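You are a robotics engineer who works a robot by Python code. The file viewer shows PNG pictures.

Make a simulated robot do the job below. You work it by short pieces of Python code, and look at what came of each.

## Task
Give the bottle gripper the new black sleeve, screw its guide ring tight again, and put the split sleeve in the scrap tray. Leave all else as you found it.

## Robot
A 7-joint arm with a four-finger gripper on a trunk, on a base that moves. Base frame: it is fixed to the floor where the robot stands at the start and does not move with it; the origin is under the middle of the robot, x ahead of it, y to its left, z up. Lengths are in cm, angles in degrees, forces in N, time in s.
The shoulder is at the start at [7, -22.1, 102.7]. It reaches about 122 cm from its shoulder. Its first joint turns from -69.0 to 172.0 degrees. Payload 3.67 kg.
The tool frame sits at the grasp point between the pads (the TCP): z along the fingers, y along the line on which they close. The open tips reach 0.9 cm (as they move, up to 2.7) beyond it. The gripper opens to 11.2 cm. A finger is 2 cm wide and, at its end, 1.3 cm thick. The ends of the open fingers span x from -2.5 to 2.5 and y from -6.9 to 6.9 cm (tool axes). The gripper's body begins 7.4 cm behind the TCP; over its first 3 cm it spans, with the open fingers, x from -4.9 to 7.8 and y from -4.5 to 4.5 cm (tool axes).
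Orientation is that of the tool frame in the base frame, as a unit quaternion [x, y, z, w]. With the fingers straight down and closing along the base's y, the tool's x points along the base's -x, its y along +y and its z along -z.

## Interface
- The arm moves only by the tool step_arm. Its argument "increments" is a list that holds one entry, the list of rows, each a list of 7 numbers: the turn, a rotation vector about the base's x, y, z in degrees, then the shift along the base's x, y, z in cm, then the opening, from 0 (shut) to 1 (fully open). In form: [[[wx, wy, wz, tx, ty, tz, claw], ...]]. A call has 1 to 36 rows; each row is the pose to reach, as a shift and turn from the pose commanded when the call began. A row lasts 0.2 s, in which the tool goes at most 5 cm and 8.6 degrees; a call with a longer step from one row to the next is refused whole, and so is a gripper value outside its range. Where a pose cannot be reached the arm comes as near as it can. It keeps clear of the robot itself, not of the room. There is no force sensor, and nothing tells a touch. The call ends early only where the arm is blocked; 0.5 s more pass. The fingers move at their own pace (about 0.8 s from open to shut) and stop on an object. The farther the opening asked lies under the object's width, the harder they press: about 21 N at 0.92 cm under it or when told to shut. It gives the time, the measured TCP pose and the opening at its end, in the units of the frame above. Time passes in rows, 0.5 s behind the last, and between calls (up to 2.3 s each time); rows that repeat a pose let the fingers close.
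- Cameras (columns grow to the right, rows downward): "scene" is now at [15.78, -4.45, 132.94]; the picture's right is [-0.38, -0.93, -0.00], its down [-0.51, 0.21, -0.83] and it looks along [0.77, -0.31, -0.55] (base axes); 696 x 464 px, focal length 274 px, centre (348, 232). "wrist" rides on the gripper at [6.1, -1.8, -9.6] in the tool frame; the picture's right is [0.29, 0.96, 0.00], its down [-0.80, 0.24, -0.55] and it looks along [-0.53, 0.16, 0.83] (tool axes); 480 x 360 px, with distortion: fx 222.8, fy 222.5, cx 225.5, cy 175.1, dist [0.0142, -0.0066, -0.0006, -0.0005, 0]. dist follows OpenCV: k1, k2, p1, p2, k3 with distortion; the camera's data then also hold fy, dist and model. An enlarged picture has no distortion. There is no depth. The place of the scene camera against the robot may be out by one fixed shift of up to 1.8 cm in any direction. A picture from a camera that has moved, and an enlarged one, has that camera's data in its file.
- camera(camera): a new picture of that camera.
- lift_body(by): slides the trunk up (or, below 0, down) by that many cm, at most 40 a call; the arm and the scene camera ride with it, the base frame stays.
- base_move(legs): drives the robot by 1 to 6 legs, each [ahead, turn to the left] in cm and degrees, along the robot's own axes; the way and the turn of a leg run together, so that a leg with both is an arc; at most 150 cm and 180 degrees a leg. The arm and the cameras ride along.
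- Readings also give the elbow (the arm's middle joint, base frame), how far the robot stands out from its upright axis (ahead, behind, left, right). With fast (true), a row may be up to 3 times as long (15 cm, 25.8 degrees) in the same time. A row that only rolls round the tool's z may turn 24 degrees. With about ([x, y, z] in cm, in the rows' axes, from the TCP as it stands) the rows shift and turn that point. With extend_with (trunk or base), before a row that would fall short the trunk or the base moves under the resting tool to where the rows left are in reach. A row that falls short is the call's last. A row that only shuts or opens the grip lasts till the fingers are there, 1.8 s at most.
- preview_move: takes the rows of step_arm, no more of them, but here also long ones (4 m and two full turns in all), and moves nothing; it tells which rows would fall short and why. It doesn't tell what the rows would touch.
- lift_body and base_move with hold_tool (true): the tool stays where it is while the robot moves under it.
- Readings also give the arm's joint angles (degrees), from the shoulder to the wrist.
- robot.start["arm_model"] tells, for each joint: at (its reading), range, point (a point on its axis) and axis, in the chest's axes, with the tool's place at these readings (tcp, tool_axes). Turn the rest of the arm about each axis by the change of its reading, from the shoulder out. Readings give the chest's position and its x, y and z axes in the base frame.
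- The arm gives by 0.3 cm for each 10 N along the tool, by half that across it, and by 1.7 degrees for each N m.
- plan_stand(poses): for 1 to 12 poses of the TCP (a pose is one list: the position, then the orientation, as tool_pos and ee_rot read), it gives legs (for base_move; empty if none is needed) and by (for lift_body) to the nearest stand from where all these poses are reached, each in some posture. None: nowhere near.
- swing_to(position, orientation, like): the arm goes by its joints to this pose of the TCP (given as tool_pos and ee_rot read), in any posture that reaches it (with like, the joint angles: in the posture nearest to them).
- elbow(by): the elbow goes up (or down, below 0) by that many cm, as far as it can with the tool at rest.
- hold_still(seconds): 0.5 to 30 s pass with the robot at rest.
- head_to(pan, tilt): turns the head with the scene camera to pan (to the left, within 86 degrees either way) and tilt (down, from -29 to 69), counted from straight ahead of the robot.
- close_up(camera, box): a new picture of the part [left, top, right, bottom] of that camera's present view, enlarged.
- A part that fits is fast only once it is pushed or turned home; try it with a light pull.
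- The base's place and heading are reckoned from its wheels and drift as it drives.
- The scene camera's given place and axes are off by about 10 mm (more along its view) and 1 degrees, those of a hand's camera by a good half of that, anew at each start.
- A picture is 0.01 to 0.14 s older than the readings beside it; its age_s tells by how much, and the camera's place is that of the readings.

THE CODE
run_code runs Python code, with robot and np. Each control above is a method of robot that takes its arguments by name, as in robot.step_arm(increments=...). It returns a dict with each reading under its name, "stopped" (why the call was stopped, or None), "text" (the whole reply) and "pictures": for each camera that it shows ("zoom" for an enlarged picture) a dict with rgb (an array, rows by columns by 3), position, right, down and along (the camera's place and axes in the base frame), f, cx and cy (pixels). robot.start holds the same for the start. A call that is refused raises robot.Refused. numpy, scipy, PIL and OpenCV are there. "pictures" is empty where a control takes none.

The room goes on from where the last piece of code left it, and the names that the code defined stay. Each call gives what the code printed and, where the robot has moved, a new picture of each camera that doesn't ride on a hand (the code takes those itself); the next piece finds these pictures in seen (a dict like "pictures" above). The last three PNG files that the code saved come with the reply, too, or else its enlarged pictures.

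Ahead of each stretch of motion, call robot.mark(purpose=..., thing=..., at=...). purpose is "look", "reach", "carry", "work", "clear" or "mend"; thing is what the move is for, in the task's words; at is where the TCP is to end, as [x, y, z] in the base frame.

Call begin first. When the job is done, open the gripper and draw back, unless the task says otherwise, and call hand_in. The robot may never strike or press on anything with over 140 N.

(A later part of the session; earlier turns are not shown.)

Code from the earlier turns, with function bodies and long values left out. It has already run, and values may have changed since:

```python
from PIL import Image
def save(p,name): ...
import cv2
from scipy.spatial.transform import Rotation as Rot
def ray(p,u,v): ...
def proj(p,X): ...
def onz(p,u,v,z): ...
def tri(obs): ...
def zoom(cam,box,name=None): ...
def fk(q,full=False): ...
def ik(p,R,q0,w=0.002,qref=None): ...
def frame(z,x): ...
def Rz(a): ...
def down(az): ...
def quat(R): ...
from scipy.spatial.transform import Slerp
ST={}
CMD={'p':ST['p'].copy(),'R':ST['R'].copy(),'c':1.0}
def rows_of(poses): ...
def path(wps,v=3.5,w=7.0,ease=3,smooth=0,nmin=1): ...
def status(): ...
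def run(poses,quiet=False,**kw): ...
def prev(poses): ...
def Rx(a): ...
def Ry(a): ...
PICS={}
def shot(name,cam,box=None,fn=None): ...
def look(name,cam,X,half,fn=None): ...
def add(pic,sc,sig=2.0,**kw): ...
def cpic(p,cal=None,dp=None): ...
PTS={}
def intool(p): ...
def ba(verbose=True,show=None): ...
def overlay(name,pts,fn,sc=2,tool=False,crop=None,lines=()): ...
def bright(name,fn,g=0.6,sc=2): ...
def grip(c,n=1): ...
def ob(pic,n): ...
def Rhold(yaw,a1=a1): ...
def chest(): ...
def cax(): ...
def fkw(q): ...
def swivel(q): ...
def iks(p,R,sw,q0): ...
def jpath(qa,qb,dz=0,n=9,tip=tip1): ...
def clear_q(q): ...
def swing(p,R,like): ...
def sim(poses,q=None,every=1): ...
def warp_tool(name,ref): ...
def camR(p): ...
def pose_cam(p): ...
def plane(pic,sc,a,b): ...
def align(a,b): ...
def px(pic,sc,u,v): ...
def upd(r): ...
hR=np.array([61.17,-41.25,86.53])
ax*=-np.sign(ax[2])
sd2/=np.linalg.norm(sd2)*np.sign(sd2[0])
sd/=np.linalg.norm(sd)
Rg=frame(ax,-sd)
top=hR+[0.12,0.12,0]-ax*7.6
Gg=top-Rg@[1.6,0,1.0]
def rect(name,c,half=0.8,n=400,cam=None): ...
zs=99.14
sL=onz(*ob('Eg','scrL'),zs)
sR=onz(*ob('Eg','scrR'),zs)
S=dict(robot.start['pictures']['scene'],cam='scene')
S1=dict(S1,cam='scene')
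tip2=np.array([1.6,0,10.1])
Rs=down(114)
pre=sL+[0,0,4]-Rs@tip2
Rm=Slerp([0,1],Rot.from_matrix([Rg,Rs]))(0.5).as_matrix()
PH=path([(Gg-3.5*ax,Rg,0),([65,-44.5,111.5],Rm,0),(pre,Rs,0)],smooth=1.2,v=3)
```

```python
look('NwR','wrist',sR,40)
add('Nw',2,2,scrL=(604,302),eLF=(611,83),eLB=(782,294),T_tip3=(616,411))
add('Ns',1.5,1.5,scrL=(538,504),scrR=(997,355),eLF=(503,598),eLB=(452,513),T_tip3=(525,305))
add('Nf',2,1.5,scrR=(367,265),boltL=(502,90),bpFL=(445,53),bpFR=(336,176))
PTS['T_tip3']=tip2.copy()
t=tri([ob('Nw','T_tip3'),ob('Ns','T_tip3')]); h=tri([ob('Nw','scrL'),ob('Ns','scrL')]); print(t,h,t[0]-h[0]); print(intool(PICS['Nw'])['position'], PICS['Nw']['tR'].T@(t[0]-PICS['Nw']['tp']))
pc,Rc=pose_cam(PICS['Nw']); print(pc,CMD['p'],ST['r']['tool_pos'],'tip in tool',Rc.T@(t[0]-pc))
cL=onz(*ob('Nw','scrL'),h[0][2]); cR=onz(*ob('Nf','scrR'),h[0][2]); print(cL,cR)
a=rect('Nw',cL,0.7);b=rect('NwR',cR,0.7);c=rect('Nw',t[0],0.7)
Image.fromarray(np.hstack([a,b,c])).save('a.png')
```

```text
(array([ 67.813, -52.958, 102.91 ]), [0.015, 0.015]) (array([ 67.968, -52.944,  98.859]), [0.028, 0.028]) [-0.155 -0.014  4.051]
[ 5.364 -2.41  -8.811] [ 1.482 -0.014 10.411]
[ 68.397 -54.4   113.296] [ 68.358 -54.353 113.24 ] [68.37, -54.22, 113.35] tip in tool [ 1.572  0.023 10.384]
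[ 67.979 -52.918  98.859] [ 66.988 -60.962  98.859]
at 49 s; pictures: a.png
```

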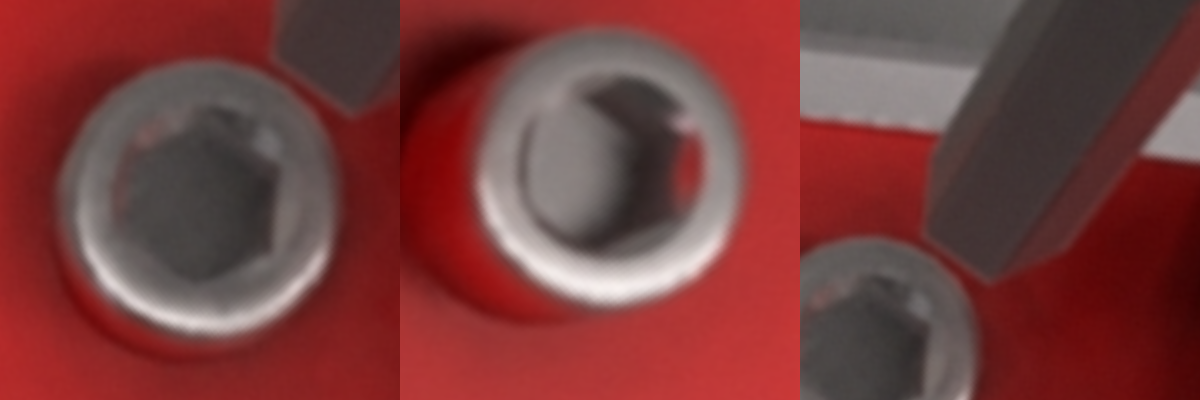

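```python
tip2=np.array([1.55,0.0,10.38])
Rs=down(114.5)
run(path([(CMD['p']+[0.155,0.014,-3.65],Rs,0)],v=1.5,ease=2))
def sock(tag,X,fn='a.png',hw=30,hs=14):
    look(tag+'w','wrist',X,hw); look(tag+'s','scene',np.array(X)+[0,0,0.2],hs)
    a=cv2.resize(PICS[tag+'w']['rgb'],None,fx=1.5,fy=1.5,interpolation=cv2.INTER_CUBIC); b=PICS[tag+'s']['rgb']
    H=max(a.shape[0],b.shape[0]); im=np.zeros((H,a.shape[1]+b.shape[1],3),np.uint8); im[:a.shape[0],:a.shape[1]]=a; im[:b.shape[0],a.shape[1]:]=b
    Image.fromarray((255*(im/255)**0.8).astype(np.uint8)).save(fn)
sL=h[0].copy(); sock('O',sL)
```

```text
t 50.1 stop None p [ 68.5   -54.372 109.633] dp [-0.01 -0.03  0.04] dR [-0.05 -0.14  0.03] open 0.53 q [149.8, 40.3, 35.0, 118.4, -54.4, -66.8, 108.1] el [33.28, -82.39, 148.37] chest 114.77
at 50 s; pictures: scene, a.png
```

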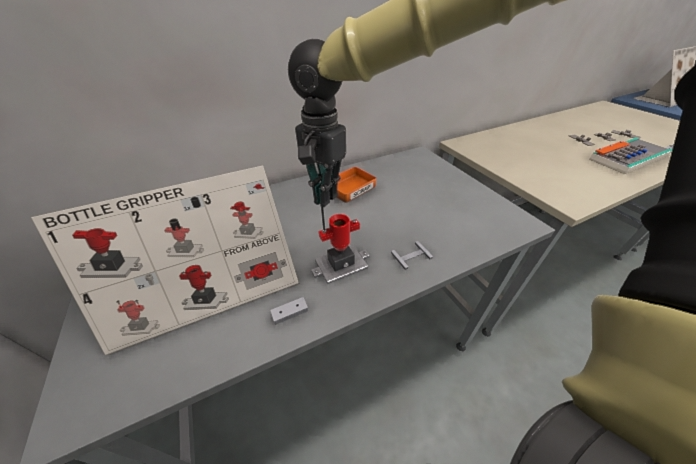

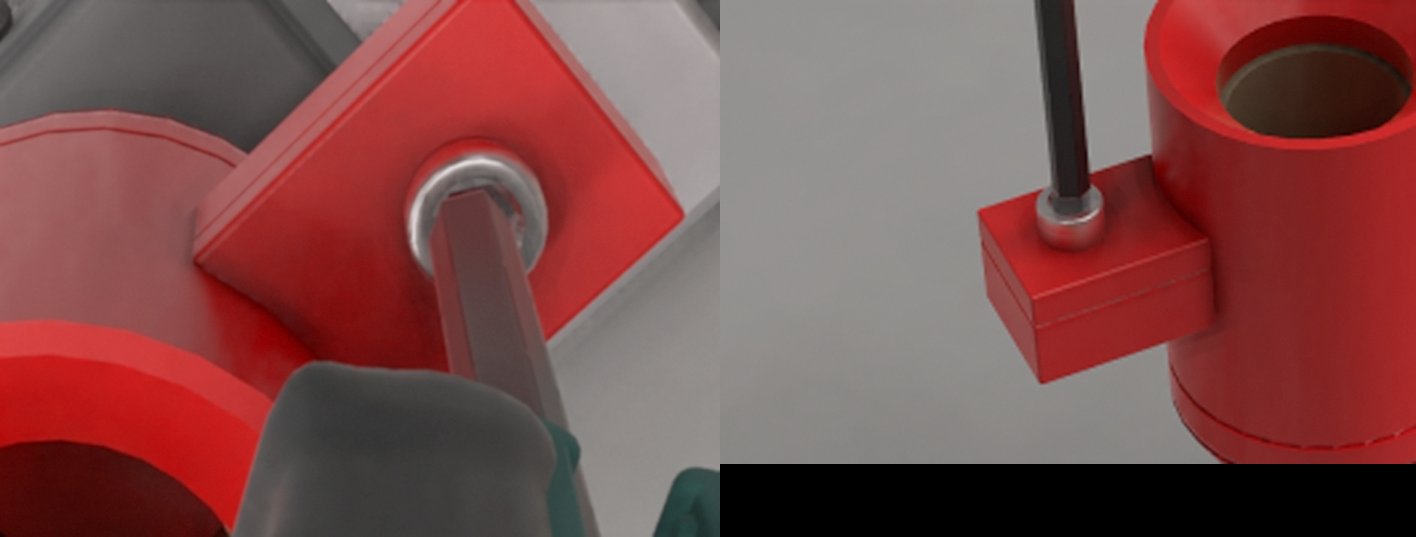

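```python
t=tri([px('Ow',1.5,472.5,228),px('Os',1,351,197.5)]); h=tri([px('Ow',1.5,478,223),px('Os',1,350,206)]); print(t,h,t[0]-h[0])
a=rect('Ow',onz(*px('Ow',1.5,478,223),h[0][2]),0.7,500); b=rect('Os',onz(*px('Os',1,350,206),h[0][2]),0.7,500)
for im in (a,b):
    cv2.circle(im,(250,250),int(0.5/1.4*500),(0,255,255),1); cv2.circle(im,(250,250),2,(0,255,255),1)
Image.fromarray(np.hstack([a,b])).save('a.png')
```

```text
(array([ 67.922, -52.984,  98.972]), [0.027, 0.027]) (array([ 67.962, -52.966,  98.782]), [0.035, 0.035]) [-0.041 -0.018  0.19 ]
at 50 s; pictures: a.png
```

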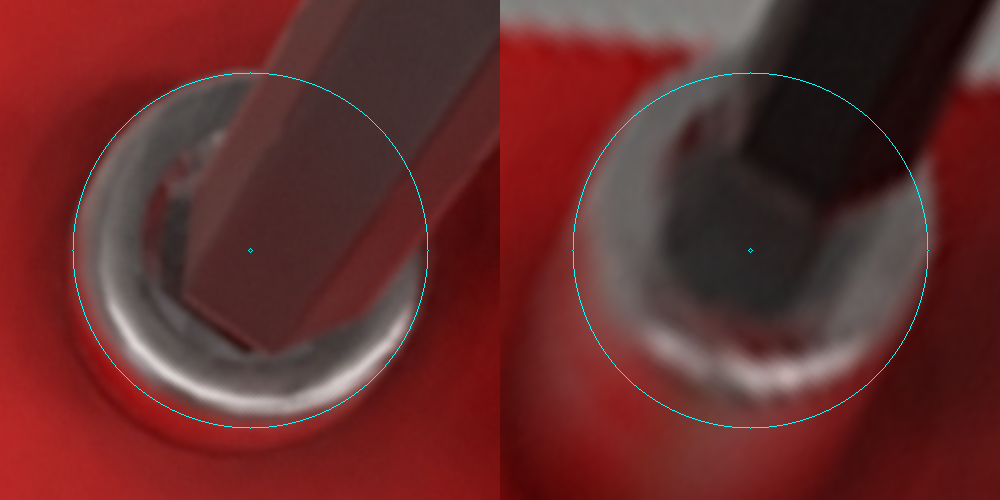

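```python
robot.mark(purpose='work',thing='left screw: set the hex key in and loosen it',at=list(map(float,CMD['p']+[0.09,0.02,-0.7])))
p0=CMD['p']+[0.09,0.02,0]
run(path([(p0+[0,0,-0.1],None,0),(p0+[0,0,-0.70],None,0)],v=0.17,ease=1))
def sock2(tag,X,fn='a.png',half=0.9):
    look(tag+'w','wrist',X,30); look(tag+'s','scene',np.array(X)+[0,0,0.2],14)
    a=rect(tag+'w',X,half,450); b=rect(tag+'s',X,half,450); c=PICS[tag+'s']['rgb'][7:457,120:570]
    Image.fromarray((255*(np.hstack([a,b,c])/255)**0.8).astype(np.uint8)).save(fn)
sL=np.array([67.99,-52.97,98.85]); sock2('P',sL)
print('cmd tip',CMD['p']+CMD['R']@tip2)
```

```text
t 51.6 stop None p [ 68.615 -54.306 108.926] dp [0.01 0.01 0.04] dR [-0.14  0.04  0.06] open 0.53 q [149.3, 40.0, 34.7, 118.4, -54.7, -66.2, 108.1] el [33.84, -82.13, 148.67] chest 114.77
cmd tip [ 67.96  -52.908  98.51 ]
at 52 s; pictures: scene, a.png
```

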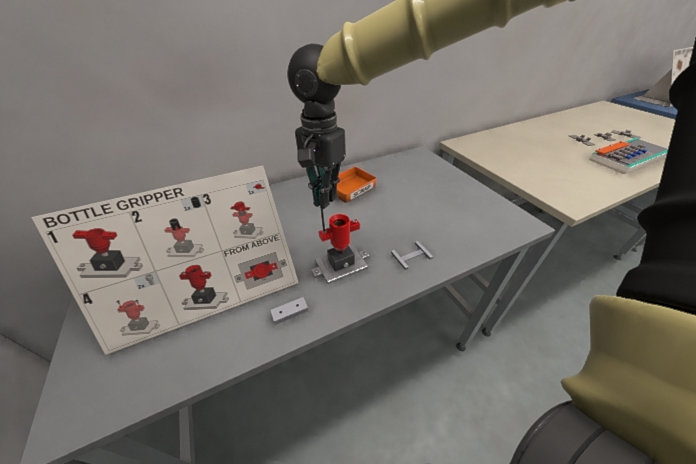

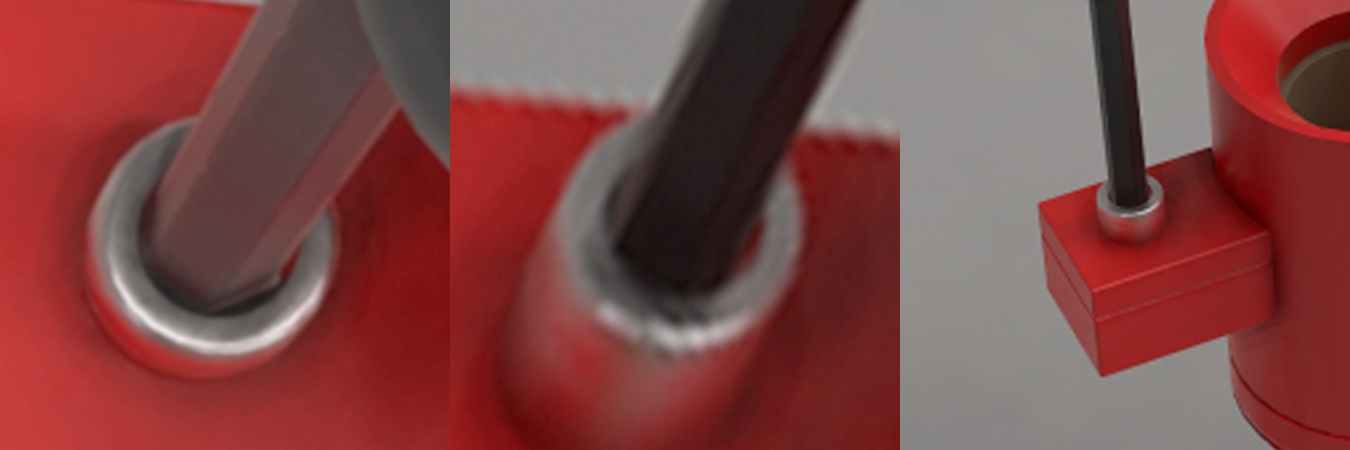

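```python
KEY=dict(az=114.5,tip=CMD['p']+CMD['R']@tip2)
def kpose(tip,az): 
    R=down(az); return (np.array(tip)-R@tip2,R,0.0)
def profile(n_full,ease=2):
    n=int(np.ceil(n_full+ease)); vel=np.minimum(1,np.minimum(np.arange(1,n+1),np.arange(n,0,-1))/(ease+1)); return np.cumsum(vel)/vel.sum()
def turn_poses(d,dz=0,w=8.4,ease=2):
    t0=KEY['tip'].copy(); a0=KEY['az']
    P=[kpose(t0+[0,0,dz*s],a0+d*s) for s in profile(abs(d)/w,ease)]
    KEY.update(tip=t0+[0,0,dz],az=a0+d); return P
shot('Pk','wrist',[205,60,285,120])
run(turn_poses(50,0.01,w=5))
sock2('Q',sL); shot('Qk','wrist',[205,60,285,120])
Image.fromarray(np.hstack([PICS['Pk']['rgb'],PICS['Qk']['rgb']])).save('b.png')
```

```text
t 54.4 stop None p [ 69.45  -53.294 108.889] dp [-0.    0.03 -0.01] dR [ 0.11 -0.2   0.02] open 0.53 q [143.1, 43.8, 43.5, 117.6, -59.3, -71.4, 62.5] el [35.64, -84.83, 144.52] chest 114.8
at 54 s; pictures: scene, a.png, b.png
```

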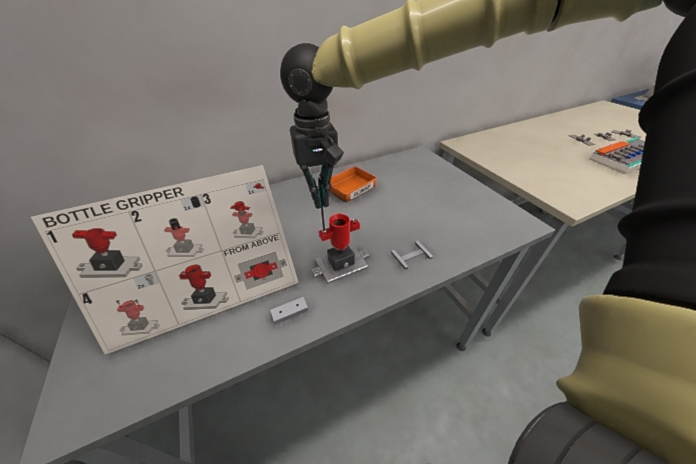

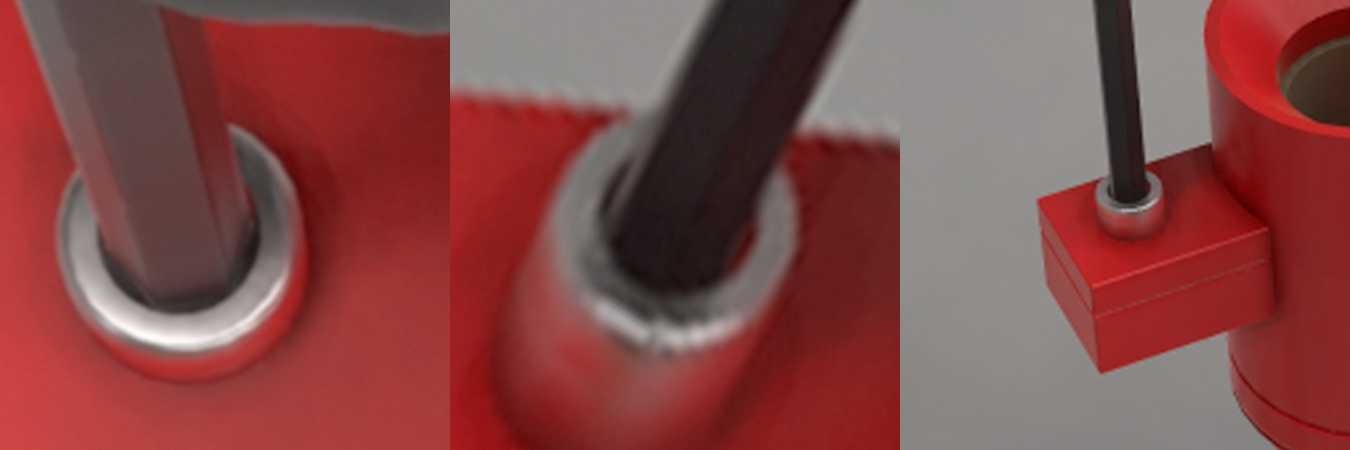

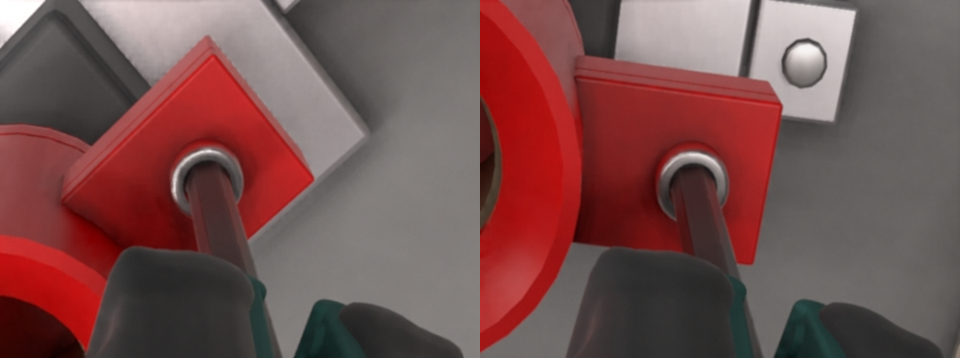

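```python
k0=dict(KEY); P=turn_poses(240,0.065); KEY.update(k0); prev(P); sim(P,every=5)
```

```text
every row is in reach
1 [ 69. -53. 109.] [142.  44.  44. 117. -59. -72.  60.] 0.0 [ 36. -85. 144.] 58
6 [ 69. -52. 109.] [138.  46.  50. 118. -62. -75.  24.] 0.0 [ 37. -86. 142.] 63
11 [ 69. -51. 109.] [134.  48.  56. 119. -64. -78. -14.] 0.0 [ 38. -87. 139.] 67
16 [ 67. -51. 109.] [131.  50.  61. 120. -66. -81. -53.] 0.0 [ 38. -89. 137.] 71
21 [ 67. -52. 109.] [128.  52.  65. 121. -68. -84. -94.] 0.0 [ 37. -90. 135.] 74
26 [ 66. -53. 109.] [ 125.   54.   69.  121.  -69.  -87. -135.] 0.0 [ 37. -91. 133.] 78
31 [ 67. -54. 109.] [ 122.   55.   72.  121.  -70.  -88. -169.] 0.0 [ 37. -92. 131.] 80
at 54 s; pictures: scene
```

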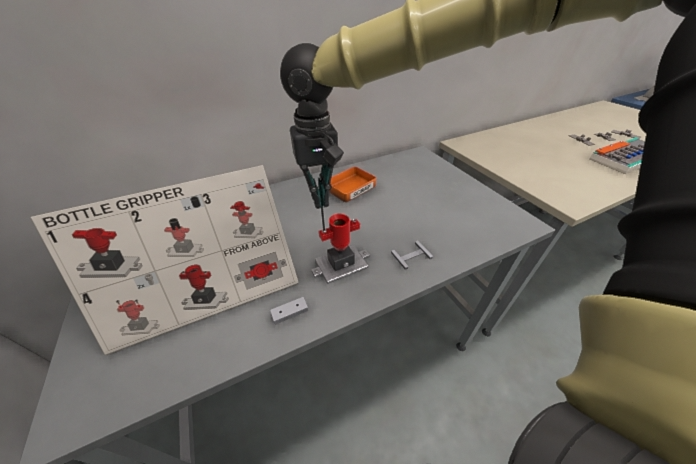

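```python
P=turn_poses(226,0.06)+turn_poses(-6,0,w=4,ease=0)
run(P); sock2('R',sL+[0,0,0.07]); shot('Rk','wrist',[205,60,285,120])
t0=KEY['tip'].copy()
run([kpose(t0+[0,0,z],KEY['az']) for z in (0.15,0.4,0.65,0.8)]); KEY['tip']=t0+[0,0,0.8]
sock2('R2',sL+[0,0,0.07],'b.png'); shot('R2k','wrist',[205,60,285,120])
Image.fromarray(np.hstack([PICS['Rk']['rgb'],PICS['R2k']['rgb']])).save('c.png')
```

```text
t 60.9 stop None p [ 66.528 -53.524 108.986] dp [-0.02  0.03  0.03] dR [0.34 0.14 0.14] open 0.53 q [123.9, 54.9, 69.9, 121.2, -69.3, -87.4, -148.7] el [37.06, -91.26, 132.15] chest 114.76
t 62.1 stop None p [ 66.609 -53.553 109.778] dp [ 0.06 -0.    0.02] dR [ 0.06 -0.1   0.27] open 0.53 q [124.0, 54.9, 70.8, 120.9, -69.1, -88.3, -148.5] el [37.06, -91.26, 132.15] chest 114.68
at 62 s; pictures: scene, a.png, b.png, c.png
```

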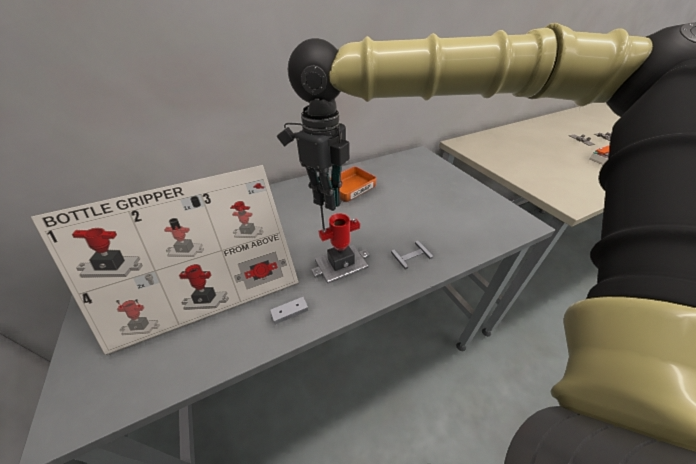

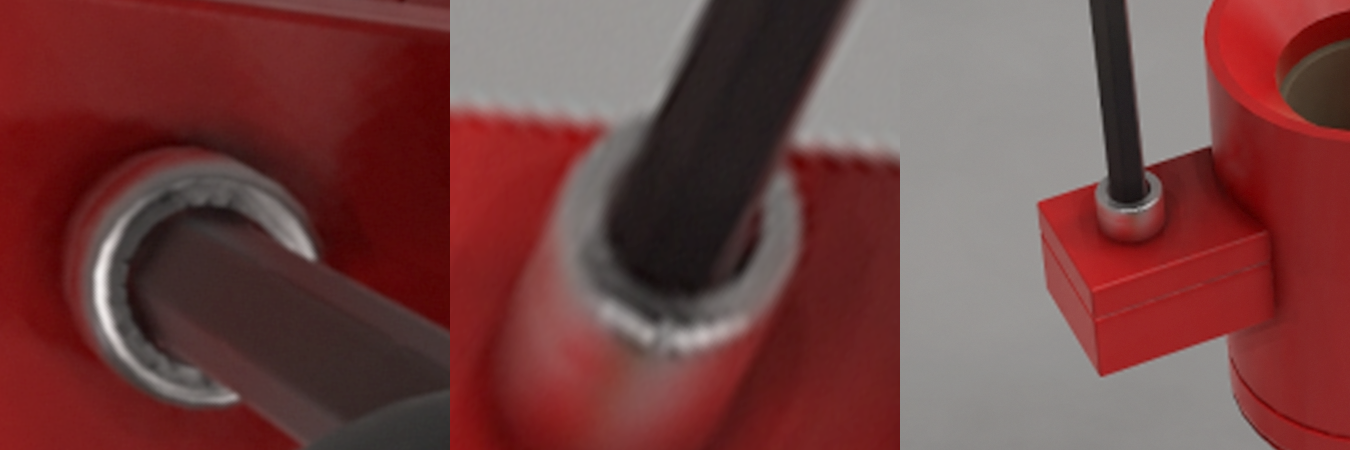

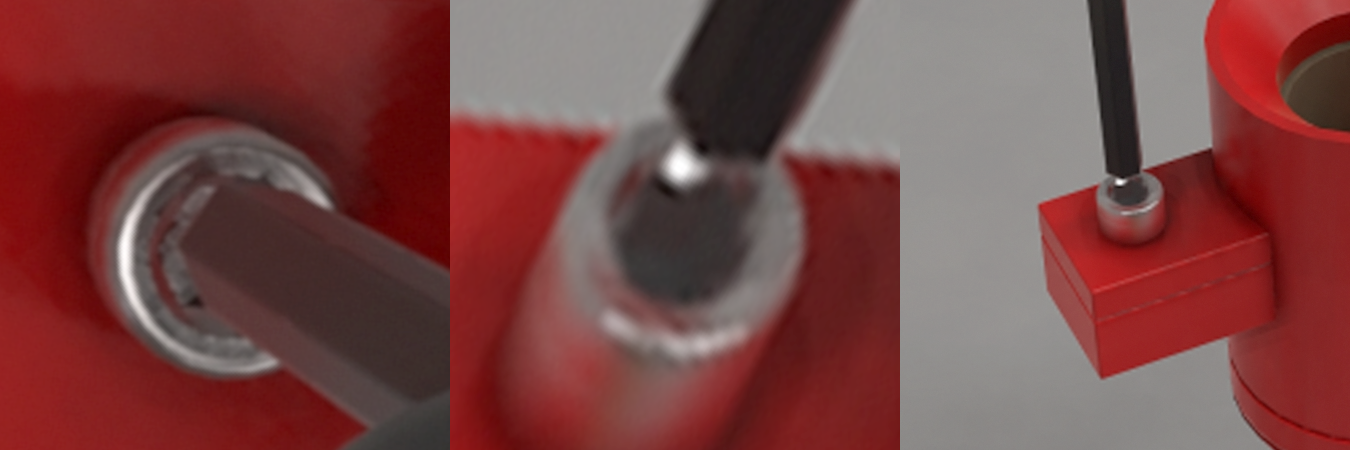

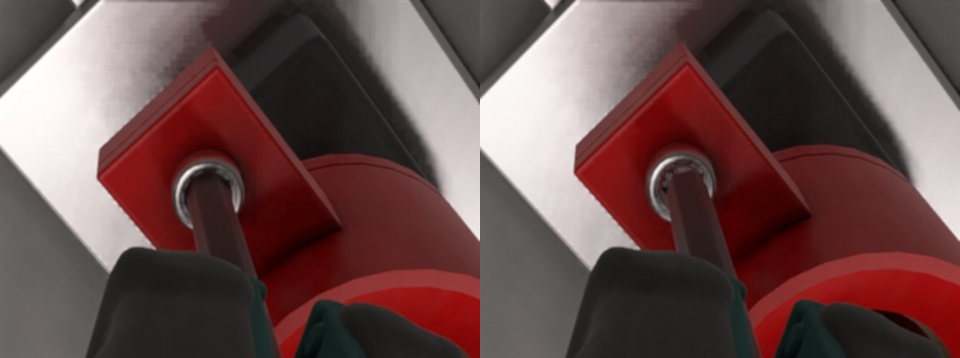

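```python
from scipy.ndimage import map_coordinates,gaussian_filter
def camtool(p):
    q=dict(p); q['tp'],q['tR']=pose_cam(p); return intool(q)
def samp(img,uv): return map_coordinates(img,[uv[...,1],uv[...,0]],order=1,mode='nearest')
def key_edges(tip,ro=0.2885):
    V=np.array([[ro*np.cos(a),ro*np.sin(a),0] for a in np.radians(np.arange(6)*60)])+tip
    return V
def fit_key(name,tip0,rng=0.16,tipedge=True):
    p=PICS[name]; c=camtool(p); im=gaussian_filter(np.log(p['rgb'].astype(float)+8),(1.2,1.2,0))
    V=key_edges(tip0); top=key_edges(np.array([1.55,0,1.8]))
    segs=[(V[1],V[1]+(top[1]-V[1])*0.22,0.25),(V[4],V[4]+(top[4]-V[4])*0.22,0.25)]
    if tipedge: segs+=[(V[1],V[0],0),(V[0],V[5],0),(V[5],V[4],0)]
    P=[];Nn=[]
    for a,b,s0 in segs:
        s=np.linspace(max(s0,.12),.88,14 if s0==0 else 20)[:,None]; uv=proj(c,a+(b-a)*s); d=uv[-1]-uv[0]; d/=np.linalg.norm(d); P.append(uv); Nn.append(np.tile([d[1],-d[0]],(len(uv),1)))
    P=np.vstack(P);Nn=np.vstack(Nn); u0=proj(c,tip0); g=np.arange(-rng,rng+1e-6,0.01); best=[]
    for dx in g:
        for dy in g:
            uv=P+proj(c,tip0+[dx,dy,0])-u0
            e=np.sqrt(sum((samp(im[...,k],uv+1.5*Nn)-samp(im[...,k],uv-1.5*Nn))**2 for k in range(3)))
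            best.append((np.sqrt(e).mean(),dx,dy))
    s,dx,dy=max(best); return tip0+[dx,dy,0],s
def fit_head(name,zt,c0,tip,rng=0.25,r=0.495):
    """head centre in the tool frame, top at tool z=zt"""
    p=PICS[name]; c=camtool(p); f=p['rgb'].astype(float); red=gaussian_filter((f[...,0]-f[...,1])/(f[...,0]+f[...,1]+10),1.0)
    a=np.radians(np.arange(0,360,4)); E=np.c_[np.cos(a),np.sin(a),0*a]
    tk=proj(c,tip); dk=proj(c,np.array([1.55,0,5.]))-tk; dk/=np.linalg.norm(dk); wk=0.36*c['f']/19.5
    g=np.arange(-rng,rng+1e-6,0.01); best=[]
    for dx in g:
        for dy in g:
            C=np.array([c0[0]+dx,c0[1]+dy,zt+0.06]); ui=proj(c,C+E*(r-0.03)); uo=proj(c,C+E*(r+0.03))
            d=uo-tk; m=~((d@dk>-wk)&(np.abs(d@[dk[1],-dk[0]])<wk))
            best.append((np.clip(samp(red,uo)-samp(red,ui),-1,0.3)[m].mean(),dx,dy))
    s,dx,dy=max(best); return np.array([c0[0]+dx,c0[1]+dy,zt]),s
def draw_fit(name,tip,head,sc=2):
    p=PICS[name]; c=camtool(p); im=cv2.resize((255*(p['rgb']/255.)**0.7).astype(np.uint8),None,fx=sc,fy=sc,interpolation=cv2.INTER_CUBIC)
    g=lambda X:np.round(((proj(c,X)+.5)*sc-.5)*16).astype(np.int32)
    cv2.polylines(im,[g(key_edges(tip))],True,(0,255,0),1,cv2.LINE_AA,4)
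    a=np.radians(np.arange(0,360,6)); cv2.polylines(im,[g(head+[0,0,.06]+0.495*np.c_[np.cos(a),np.sin(a),0*a])],True,(0,255,255),1,cv2.LINE_AA,4)
    u,v=(g(head)//16); u=int(np.clip(u,170,im.shape[1]-170)); v=int(np.clip(v,170,im.shape[0]-170)); return im[v-170:v+170,u-170:u+170]
ims=[]
for n,zh in (('Nw',98.83),('Ow',98.83),('Pw',98.83),('R2w',98.90)):
    zt=PICS[n]['cp'][2]-zh; k,s1=fit_key(n,tip2,tipedge=n!='Pw'); h,s2=fit_head(n,zt,tip2,k); print(n,k,round(s1,2),h,round(s2,3),'head in base (cmd)',PICS[n]['cp']+PICS[n]['cR']@h,'tip-head',PICS[n]['cR']@(k-h)); ims.append(draw_fit(n,k,h))
Image.fromarray(np.hstack(ims)).save('a.png')
```

```text
Nw [ 1.62 -0.01 10.38] 0.8 [ 1.55  0.18 14.41] 0.3 head in base (cmd) [ 67.892 -52.864  98.83 ] tip-head [-0.202 -0.013  4.03 ]
Ow [ 1.65 -0.16 10.38] 0.65 [ 1.57  0.11 10.76] 0.29 head in base (cmd) [ 67.962 -52.864  98.83 ] tip-head [-0.279 -0.039  0.38 ]
Pw [ 1.7  -0.16 10.38] 0.63 [ 1.6  -0.05 10.06] 0.299 head in base (cmd) [ 67.894 -52.884  98.83 ] tip-head [-0.142  0.045 -0.32 ]
R2w [ 1.45  0.01 10.38] 0.75 [ 1.37 -0.02 10.86] 0.299 head in base (cmd) [ 67.788 -52.965  98.9  ] tip-head [0.085 0.006 0.48 ]
at 62 s; pictures: a.png
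```

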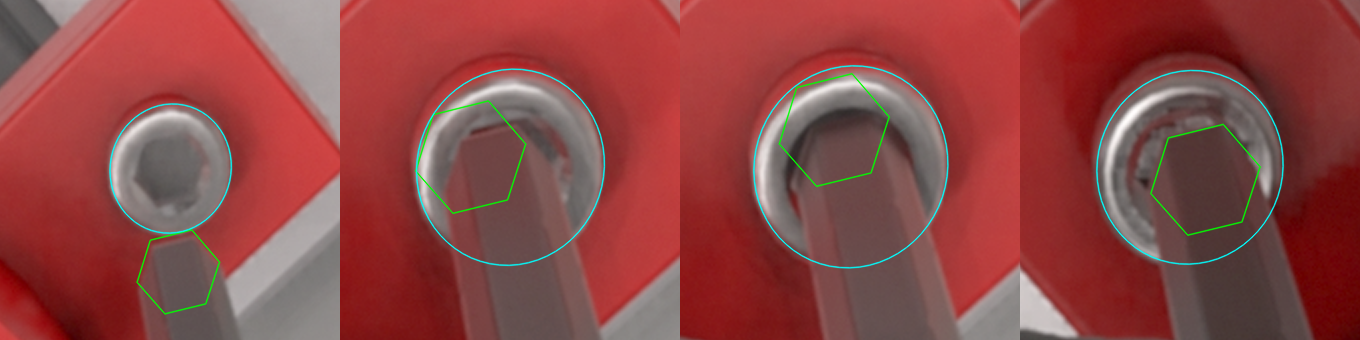

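```python
ab=list(map(float,CMD['R']@tip2))
rows=[[0,0,float(a),0,0,0,0] for a in -300*profile(300/22,2)]
try:
    print(robot.preview_move(increments=[rows],about=ab)['text'])
except Exception as e: print(e)
import inspect
try: print(robot.step_arm.__doc__)
except Exception as e: print(e)
```

```text
every row is in reach
None
at 62 s; pictures: scene
```

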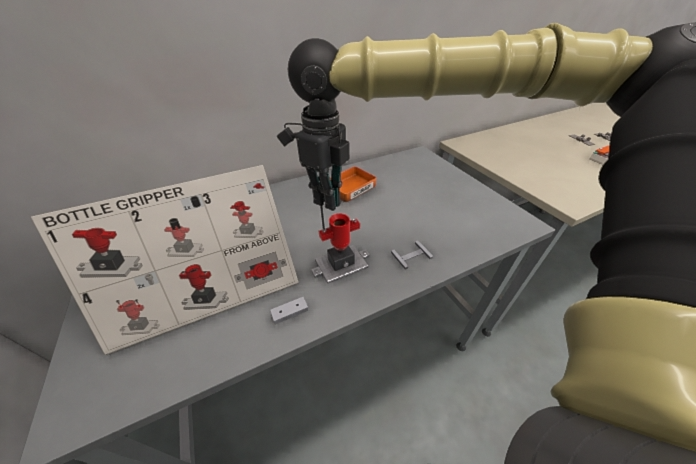

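```python
def windback(d,w=18):
    k0=dict(KEY); P=turn_poses(d,0,w=w,ease=2)
    for kw in ST.get('modes',[{},{'fast':True}]):
        try:
            ok=run(P,quiet=True,**kw); ST['modes']=[kw]; return ok
        except robot.Refused as e: print('refused',kw,str(e)[:200])
    KEY.update(k0); return False
robot.mark(purpose='work',thing='left screw: unscrew it with the hex key, stroke by stroke',at=list(map(float,CMD['p'])))
windback(-300); status(); print(KEY)
sock2('S',sL+[0,0,0.07])
```

```text
refused {} row 2 steps farther than a row can; nothing moved
t 66.3 stop None p [ 67.724 -54.423 109.835] dp [-0.09  0.03  0.07] dR [ 0.05 -0.19  0.04] open 0.53 q [154.3, 36.2, 28.9, 119.3, -49.8, -62.3, 134.4] el [31.64, -79.78, 151.95] chest 114.79
{'az': 84.5, 'tip': array([ 67.96 , -52.908,  99.38 ])}
at 66 s; pictures: scene, a.png
```

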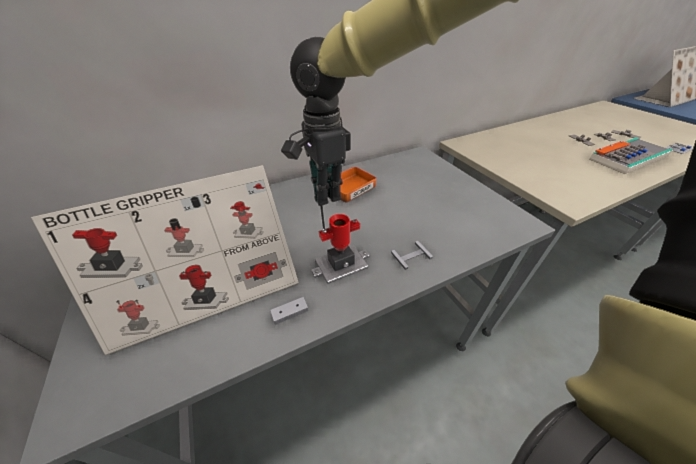

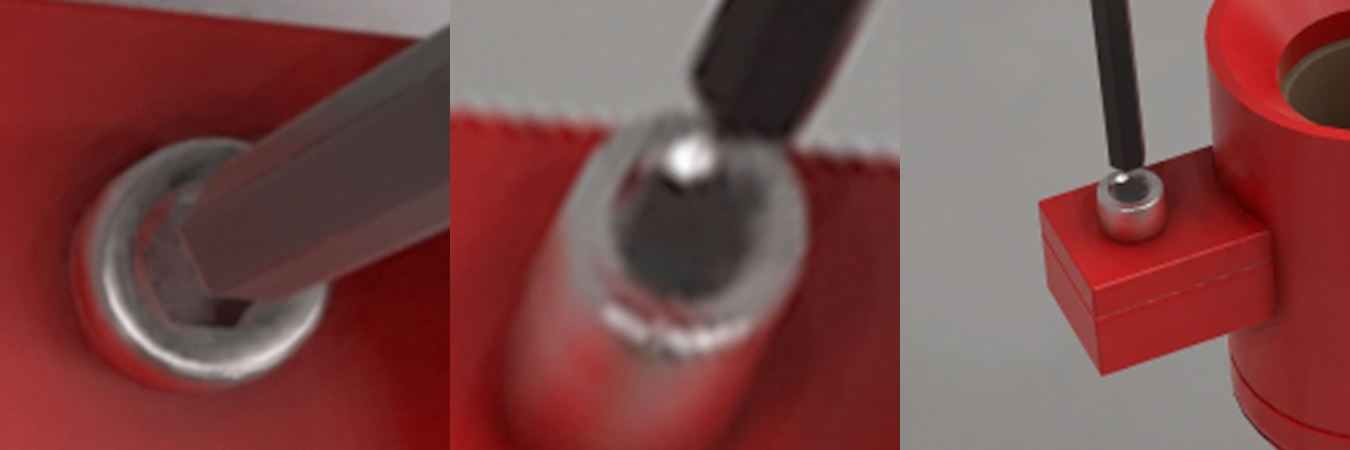

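```python
SC={'L':dict(xy=np.array([67.915,-52.89]),z0=98.83,turns=270/360,vis=sL.copy())}
DEPTH=0.33
def ztop(s): return SC[s]['z0']+0.1*SC[s]['turns']
def insert_poses(s,az):
    t0=KEY['tip'].copy(); t1=np.r_[SC[s]['xy'],ztop(s)-DEPTH]
    P=[kpose(np.r_[t1[:2],t0[2]+(t1[2]-t0[2])*f],az) for f in (0.15,0.4,0.65,0.88,1.0)]
    KEY.update(tip=t1,az=az); return P
def lift_poses(h=0.75):
    t0=KEY['tip'].copy(); KEY['tip']=t0+[0,0,h]
    return [kpose(t0+[0,0,h*f],KEY['az']) for f in (0.25,0.7,1.0)]
STRIP=[]
def snap(s,tag):
    X=SC[s]['vis']+[0,0,0.1*SC[s]['turns']]
    look(tag+'w','wrist',X,30); look(tag+'s','scene',SC[s]['vis']+[0,0,0.2],14)
    a=rect(tag+'w',X,0.8,260); c=PICS[tag+'s']['rgb'][90:350,218:478]
    im=(255*(np.vstack([a,c])/255)**0.8).astype(np.uint8); cv2.putText(im,tag,(4,16),0,0.5,(255,255,0),1); STRIP.append(im)
def strip(fn='a.png'):
    rows=[STRIP[i:i+5] for i in range(0,len(STRIP),5)]
    for r_,f in zip(rows,['a.png','b.png','c.png']): Image.fromarray(np.hstack(r_)).save(f)
    STRIP.clear()
run(insert_poses('L',84.5)); snap('L','in2'); strip()
```

```text
t 67.5 stop None p [ 67.768 -54.429 109.017] dp [0.   0.   0.06] dR [ 0.16 -0.13  0.22] open 0.53 q [153.8, 36.2, 28.5, 119.6, -50.2, -61.4, 134.4] el [32.21, -79.33, 151.89] chest 114.79
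at 68 s; pictures: scene, a.png
```

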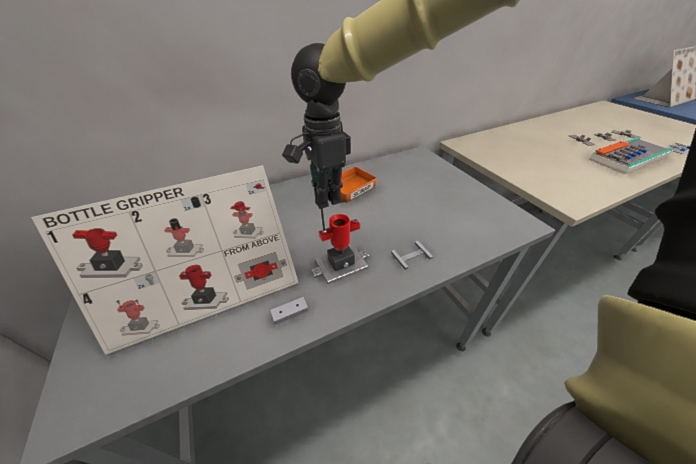

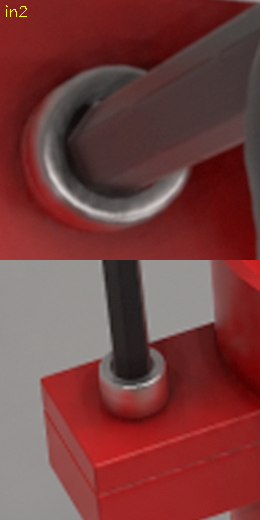

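```python
def stroke(s,sgn=1,d=300,w=12):
    P=turn_poses(sgn*(d+6),sgn*d/3600,w=w,ease=2); P+=[P[-1]]+turn_poses(-sgn*6,0,w=6,ease=0)+lift_poses()
    SC[s]['turns']+=sgn*d/360
    return run(P,fast=True)
def cycle(s,n,sgn=1):
    ok=stroke(s,sgn) and windback(-sgn*300); snap(s,f'hov{n}')
    ok=ok and run(insert_poses(s,KEY['az'])); snap(s,f'in{n}'); return ok
cycle('L',3); strip(); print(SC)
```

```text
t 74.6 stop None p [ 66.481 -53.464 109.83 ] dp [-0.02  0.07  0.04] dR [-0.07  0.17 -0.01] open 0.53 q [124.7, 54.6, 69.9, 120.9, -68.7, -88.1, -148.5] el [36.76, -91.05, 132.45] chest 114.62
t 80.1 stop None p [ 67.742 -54.402 109.067] dp [-0.02  0.03  0.03] dR [0.23 0.07 0.04] open 0.53 q [154.1, 35.9, 28.3, 119.4, -49.6, -61.5, 134.1] el [32.07, -79.58, 151.88] chest 114.58
{'L': {'xy': array([ 67.915, -52.89 ]), 'z0': 98.83, 'turns': 1.5833333333333335, 'vis': array([ 67.99, -52.97,  98.85])}}
at 80 s; pictures: scene, a.png
```

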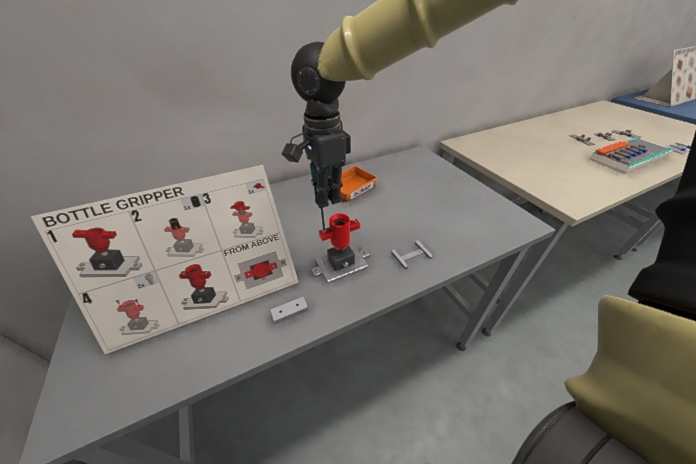

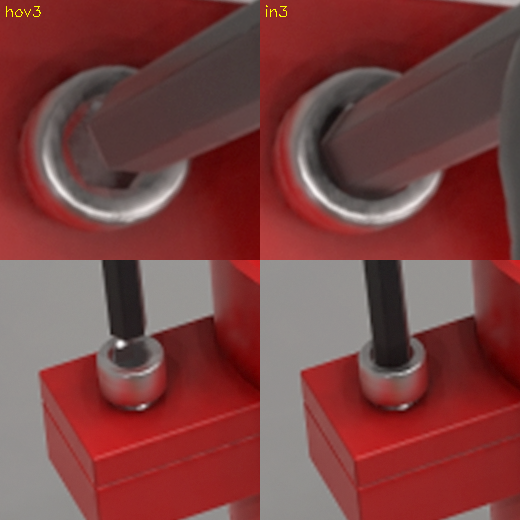

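```python
def vrect(name,X,hw=2.2,hh=2.2,k=100):
    """scene picture resampled on the upright plane through X that faces the camera; k px per cm"""
    c=cpic(PICS[name]); d=np.array(X)-c['position']; r=np.array([d[1],-d[0],0]); r/=np.linalg.norm(r)
    U,V=np.meshgrid(np.arange(-hw*k,hw*k)/k,np.arange(-hh*k,hh*k)/k); P=np.array(X)+U[...,None]*r-V[...,None]*np.array([0,0,1.])
    uv=proj(c,P).astype(np.float32); return cv2.remap(PICS[name]['rgb'],uv[...,0],uv[...,1],cv2.INTER_CUBIC)
def tmatch(A,B,box,rx=25,ry=(110,25)):
    x0,y0,x1,y1=box; f=lambda I:cv2.GaussianBlur(np.log(I.astype(np.float32)+10),(0,0),1.5)
    ya=max(0,y0-ry[0]); xa=max(0,x0-rx); res=cv2.matchTemplate(f(B)[ya:y1+ry[1],xa:x1+rx],f(A)[y0:y1,x0:x1],cv2.TM_CCOEFF_NORMED)
    _,m,_,l=cv2.minMaxLoc(res); return np.array([l[0]+xa-x0,l[1]+ya-y0]),m
def rise(s,name):
    A=vrect(SC[s]['ref'],SC[s]['vis']); B=vrect(name,SC[s]['vis'])
    e,m1=tmatch(A,B,SC[s]['ebox'],ry=(25,25)); h,m2=tmatch(A,B,SC[s]['hbox']); d=(h-e)/100
    return round(-d[1],3),round(d[0],3),round(m1,2),round(m2,2)
SC['L'].update(ref='Ps',ebox=(110,350,260,410),hbox=(165,245,275,295))
A=vrect('Ps',sL).copy(); 
for b in (SC['L']['ebox'],SC['L']['hbox']): cv2.rectangle(A,b[:2],b[2:],(0,255,0),1)
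Image.fromarray(np.hstack([A,vrect('in3s',sL)])).save('a.png')
for n in ('Qs','Rs','in2s','hov3s','in3s'): print(n,rise('L',n))
```

```text
Qs (np.float64(-0.0), np.float64(0.0), 0.98, 0.99)
Rs (np.float64(0.07), np.float64(0.0), 0.98, 0.97)
in2s (np.float64(0.05), np.float64(-0.01), 0.99, 0.97)
hov3s (np.float64(0.16), np.float64(0.01), 0.99, 0.91)
in3s (np.float64(0.14), np.float64(-0.01), 0.99, 0.93)
at 80 s; pictures: a.png
```

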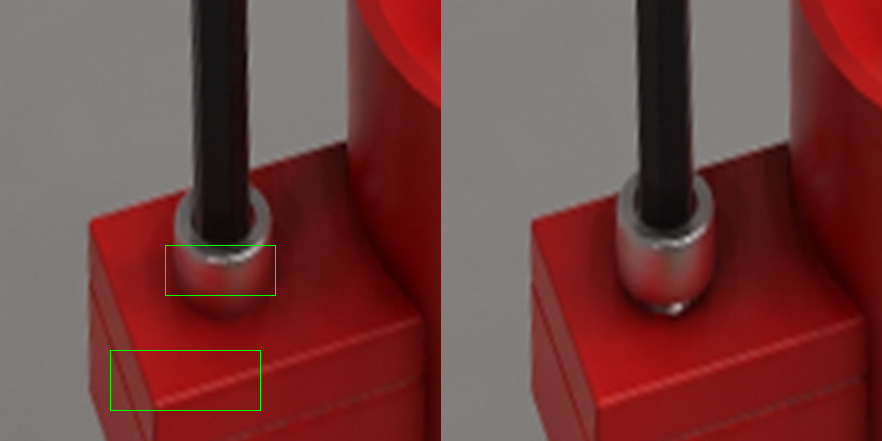

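```python
def cycle(s,n,sgn=1):
    ok=stroke(s,sgn) and windback(-sgn*300); snap(s,f'{s}h{n}'); r=rise(s,f'{s}h{n}s'); print('turns',round(SC[s]['turns'],2),'rise',r)
    if not ok or abs(r[0]-0.1*SC[s]['turns'])>0.045 or abs(r[1])>0.035: return False
    ok=run(insert_poses(s,KEY['az']),quiet=True); snap(s,f'{s}i{n}'); return ok
for n in (4,5,6):
    if not cycle('L',n): print('halt'); break
strip()
```

```text
t 87.0 stop None p [ 66.466 -53.531 109.908] dp [-0.04  0.    0.04] dR [-0.04 -0.02  0.13] open 0.53 q [124.5, 54.8, 70.4, 120.9, -68.7, -88.2, -148.5] el [36.74, -91.31, 132.25] chest 114.59
turns 2.42 rise (np.float64(0.24), np.float64(0.0), 0.99, 0.87)
t 99.3 stop None p [ 66.482 -53.417 109.991] dp [-0.02  0.12  0.04] dR [ 0.1  -0.06  0.12] open 0.53 q [124.2, 54.9, 70.7, 121.0, -68.9, -88.3, -148.5] el [36.89, -91.91, 131.97] chest 114.66
turns 3.25 rise (np.float64(0.32), np.float64(-0.01), 0.99, 0.83)
t 111.7 stop None p [ 66.564 -53.522 110.127] dp [0.06 0.01 0.09] dR [ 0.27 -0.06 -0.07] open 0.53 q [124.9, 54.8, 70.1, 120.8, -68.4, -88.0, -148.6] el [36.72, -91.48, 132.47] chest 114.53
turns 4.08 rise (np.float64(0.4), np.float64(-0.03), 0.98, 0.79)
at 117 s; pictures: scene, a.png, b.png
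```

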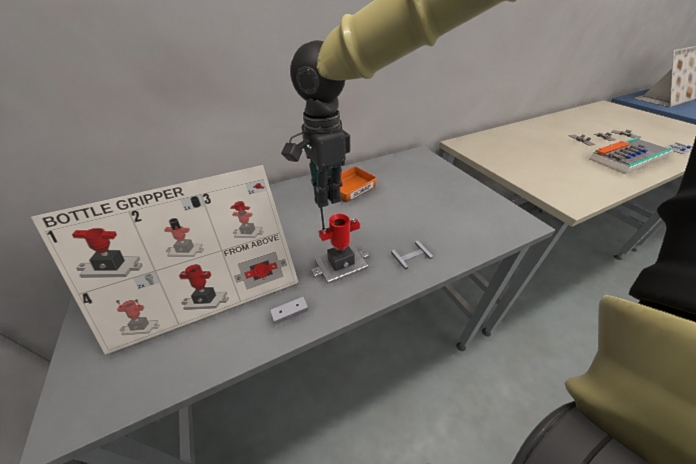

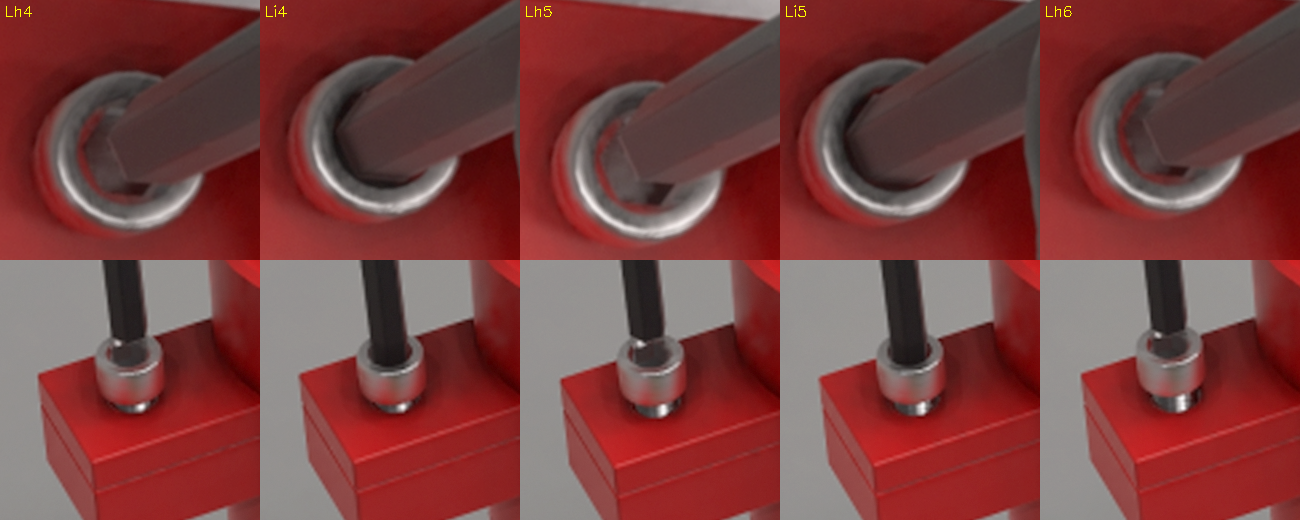

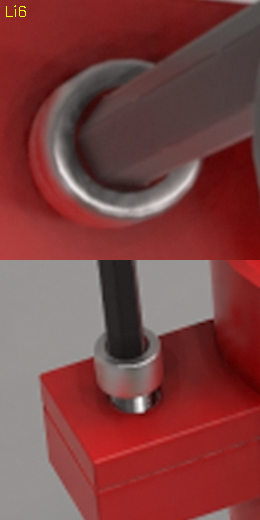

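```python
Image.fromarray(np.hstack([vrect(n,sL,1.2,1.8,150) for n in ('Lh5s','Li5s','Lh6s','Li6s')])).save('a.png')
for n in ('Li4s','Li5s','Lh6s','Li6s'): print(n,rise('L',n))
```

```text
Li4s (np.float64(0.23), np.float64(0.0), 0.99, 0.89)
Li5s (np.float64(0.3), np.float64(-0.01), 0.99, 0.84)
Lh6s (np.float64(0.4), np.float64(-0.03), 0.98, 0.79)
Li6s (np.float64(0.37), np.float64(-0.05), 0.99, 0.8)
at 117 s; pictures: a.png
```

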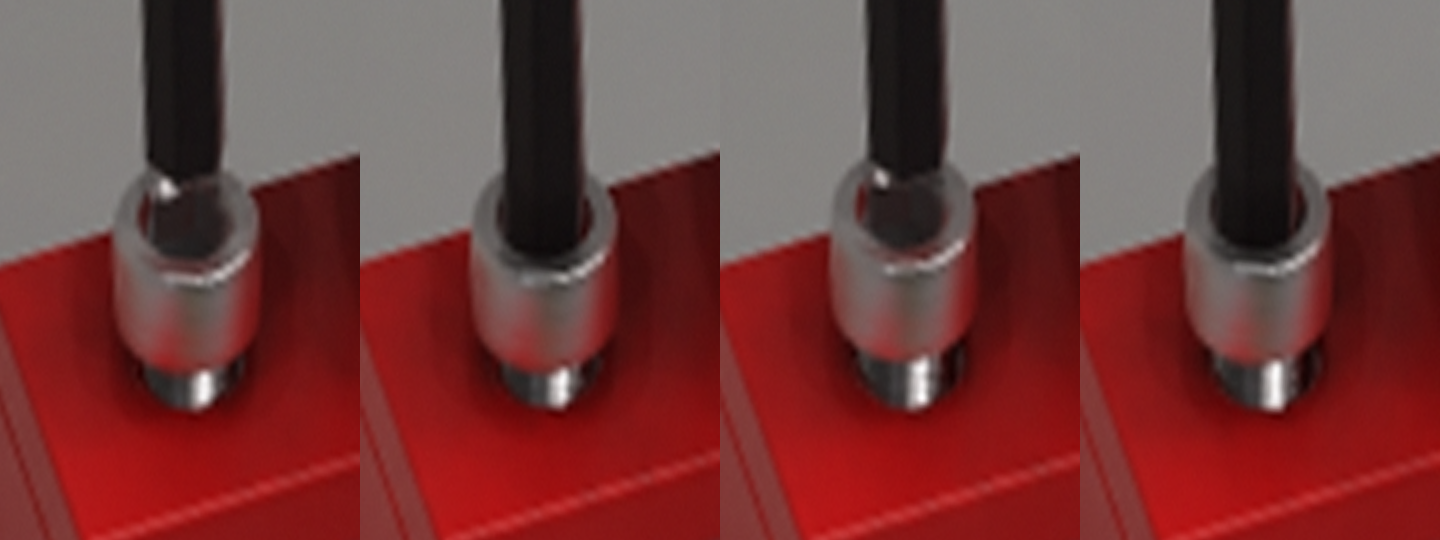

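```python
ok=stroke('L'); snap('L','Le7'); print(SC['L']['turns'],rise('L','Le7s'))
Image.fromarray(np.hstack([vrect(n,sL,1.2,1.8,150) for n in ('Lh6s','Le7s')])).save('b.png'); strip()
```

```text
t 124.1 stop None p [ 66.563 -53.443 110.095] dp [ 0.06  0.09 -0.03] dR [ 0.12  0.21 -0.1 ] open 0.53 q [124.8, 54.7, 70.3, 120.7, -68.3, -88.4, -148.5] el [36.62, -91.0, 132.6] chest 114.55
4.916666666666667 (np.float64(0.15), np.float64(0.01), 0.98, 0.79)
at 124 s; pictures: scene, b.png, a.png
```

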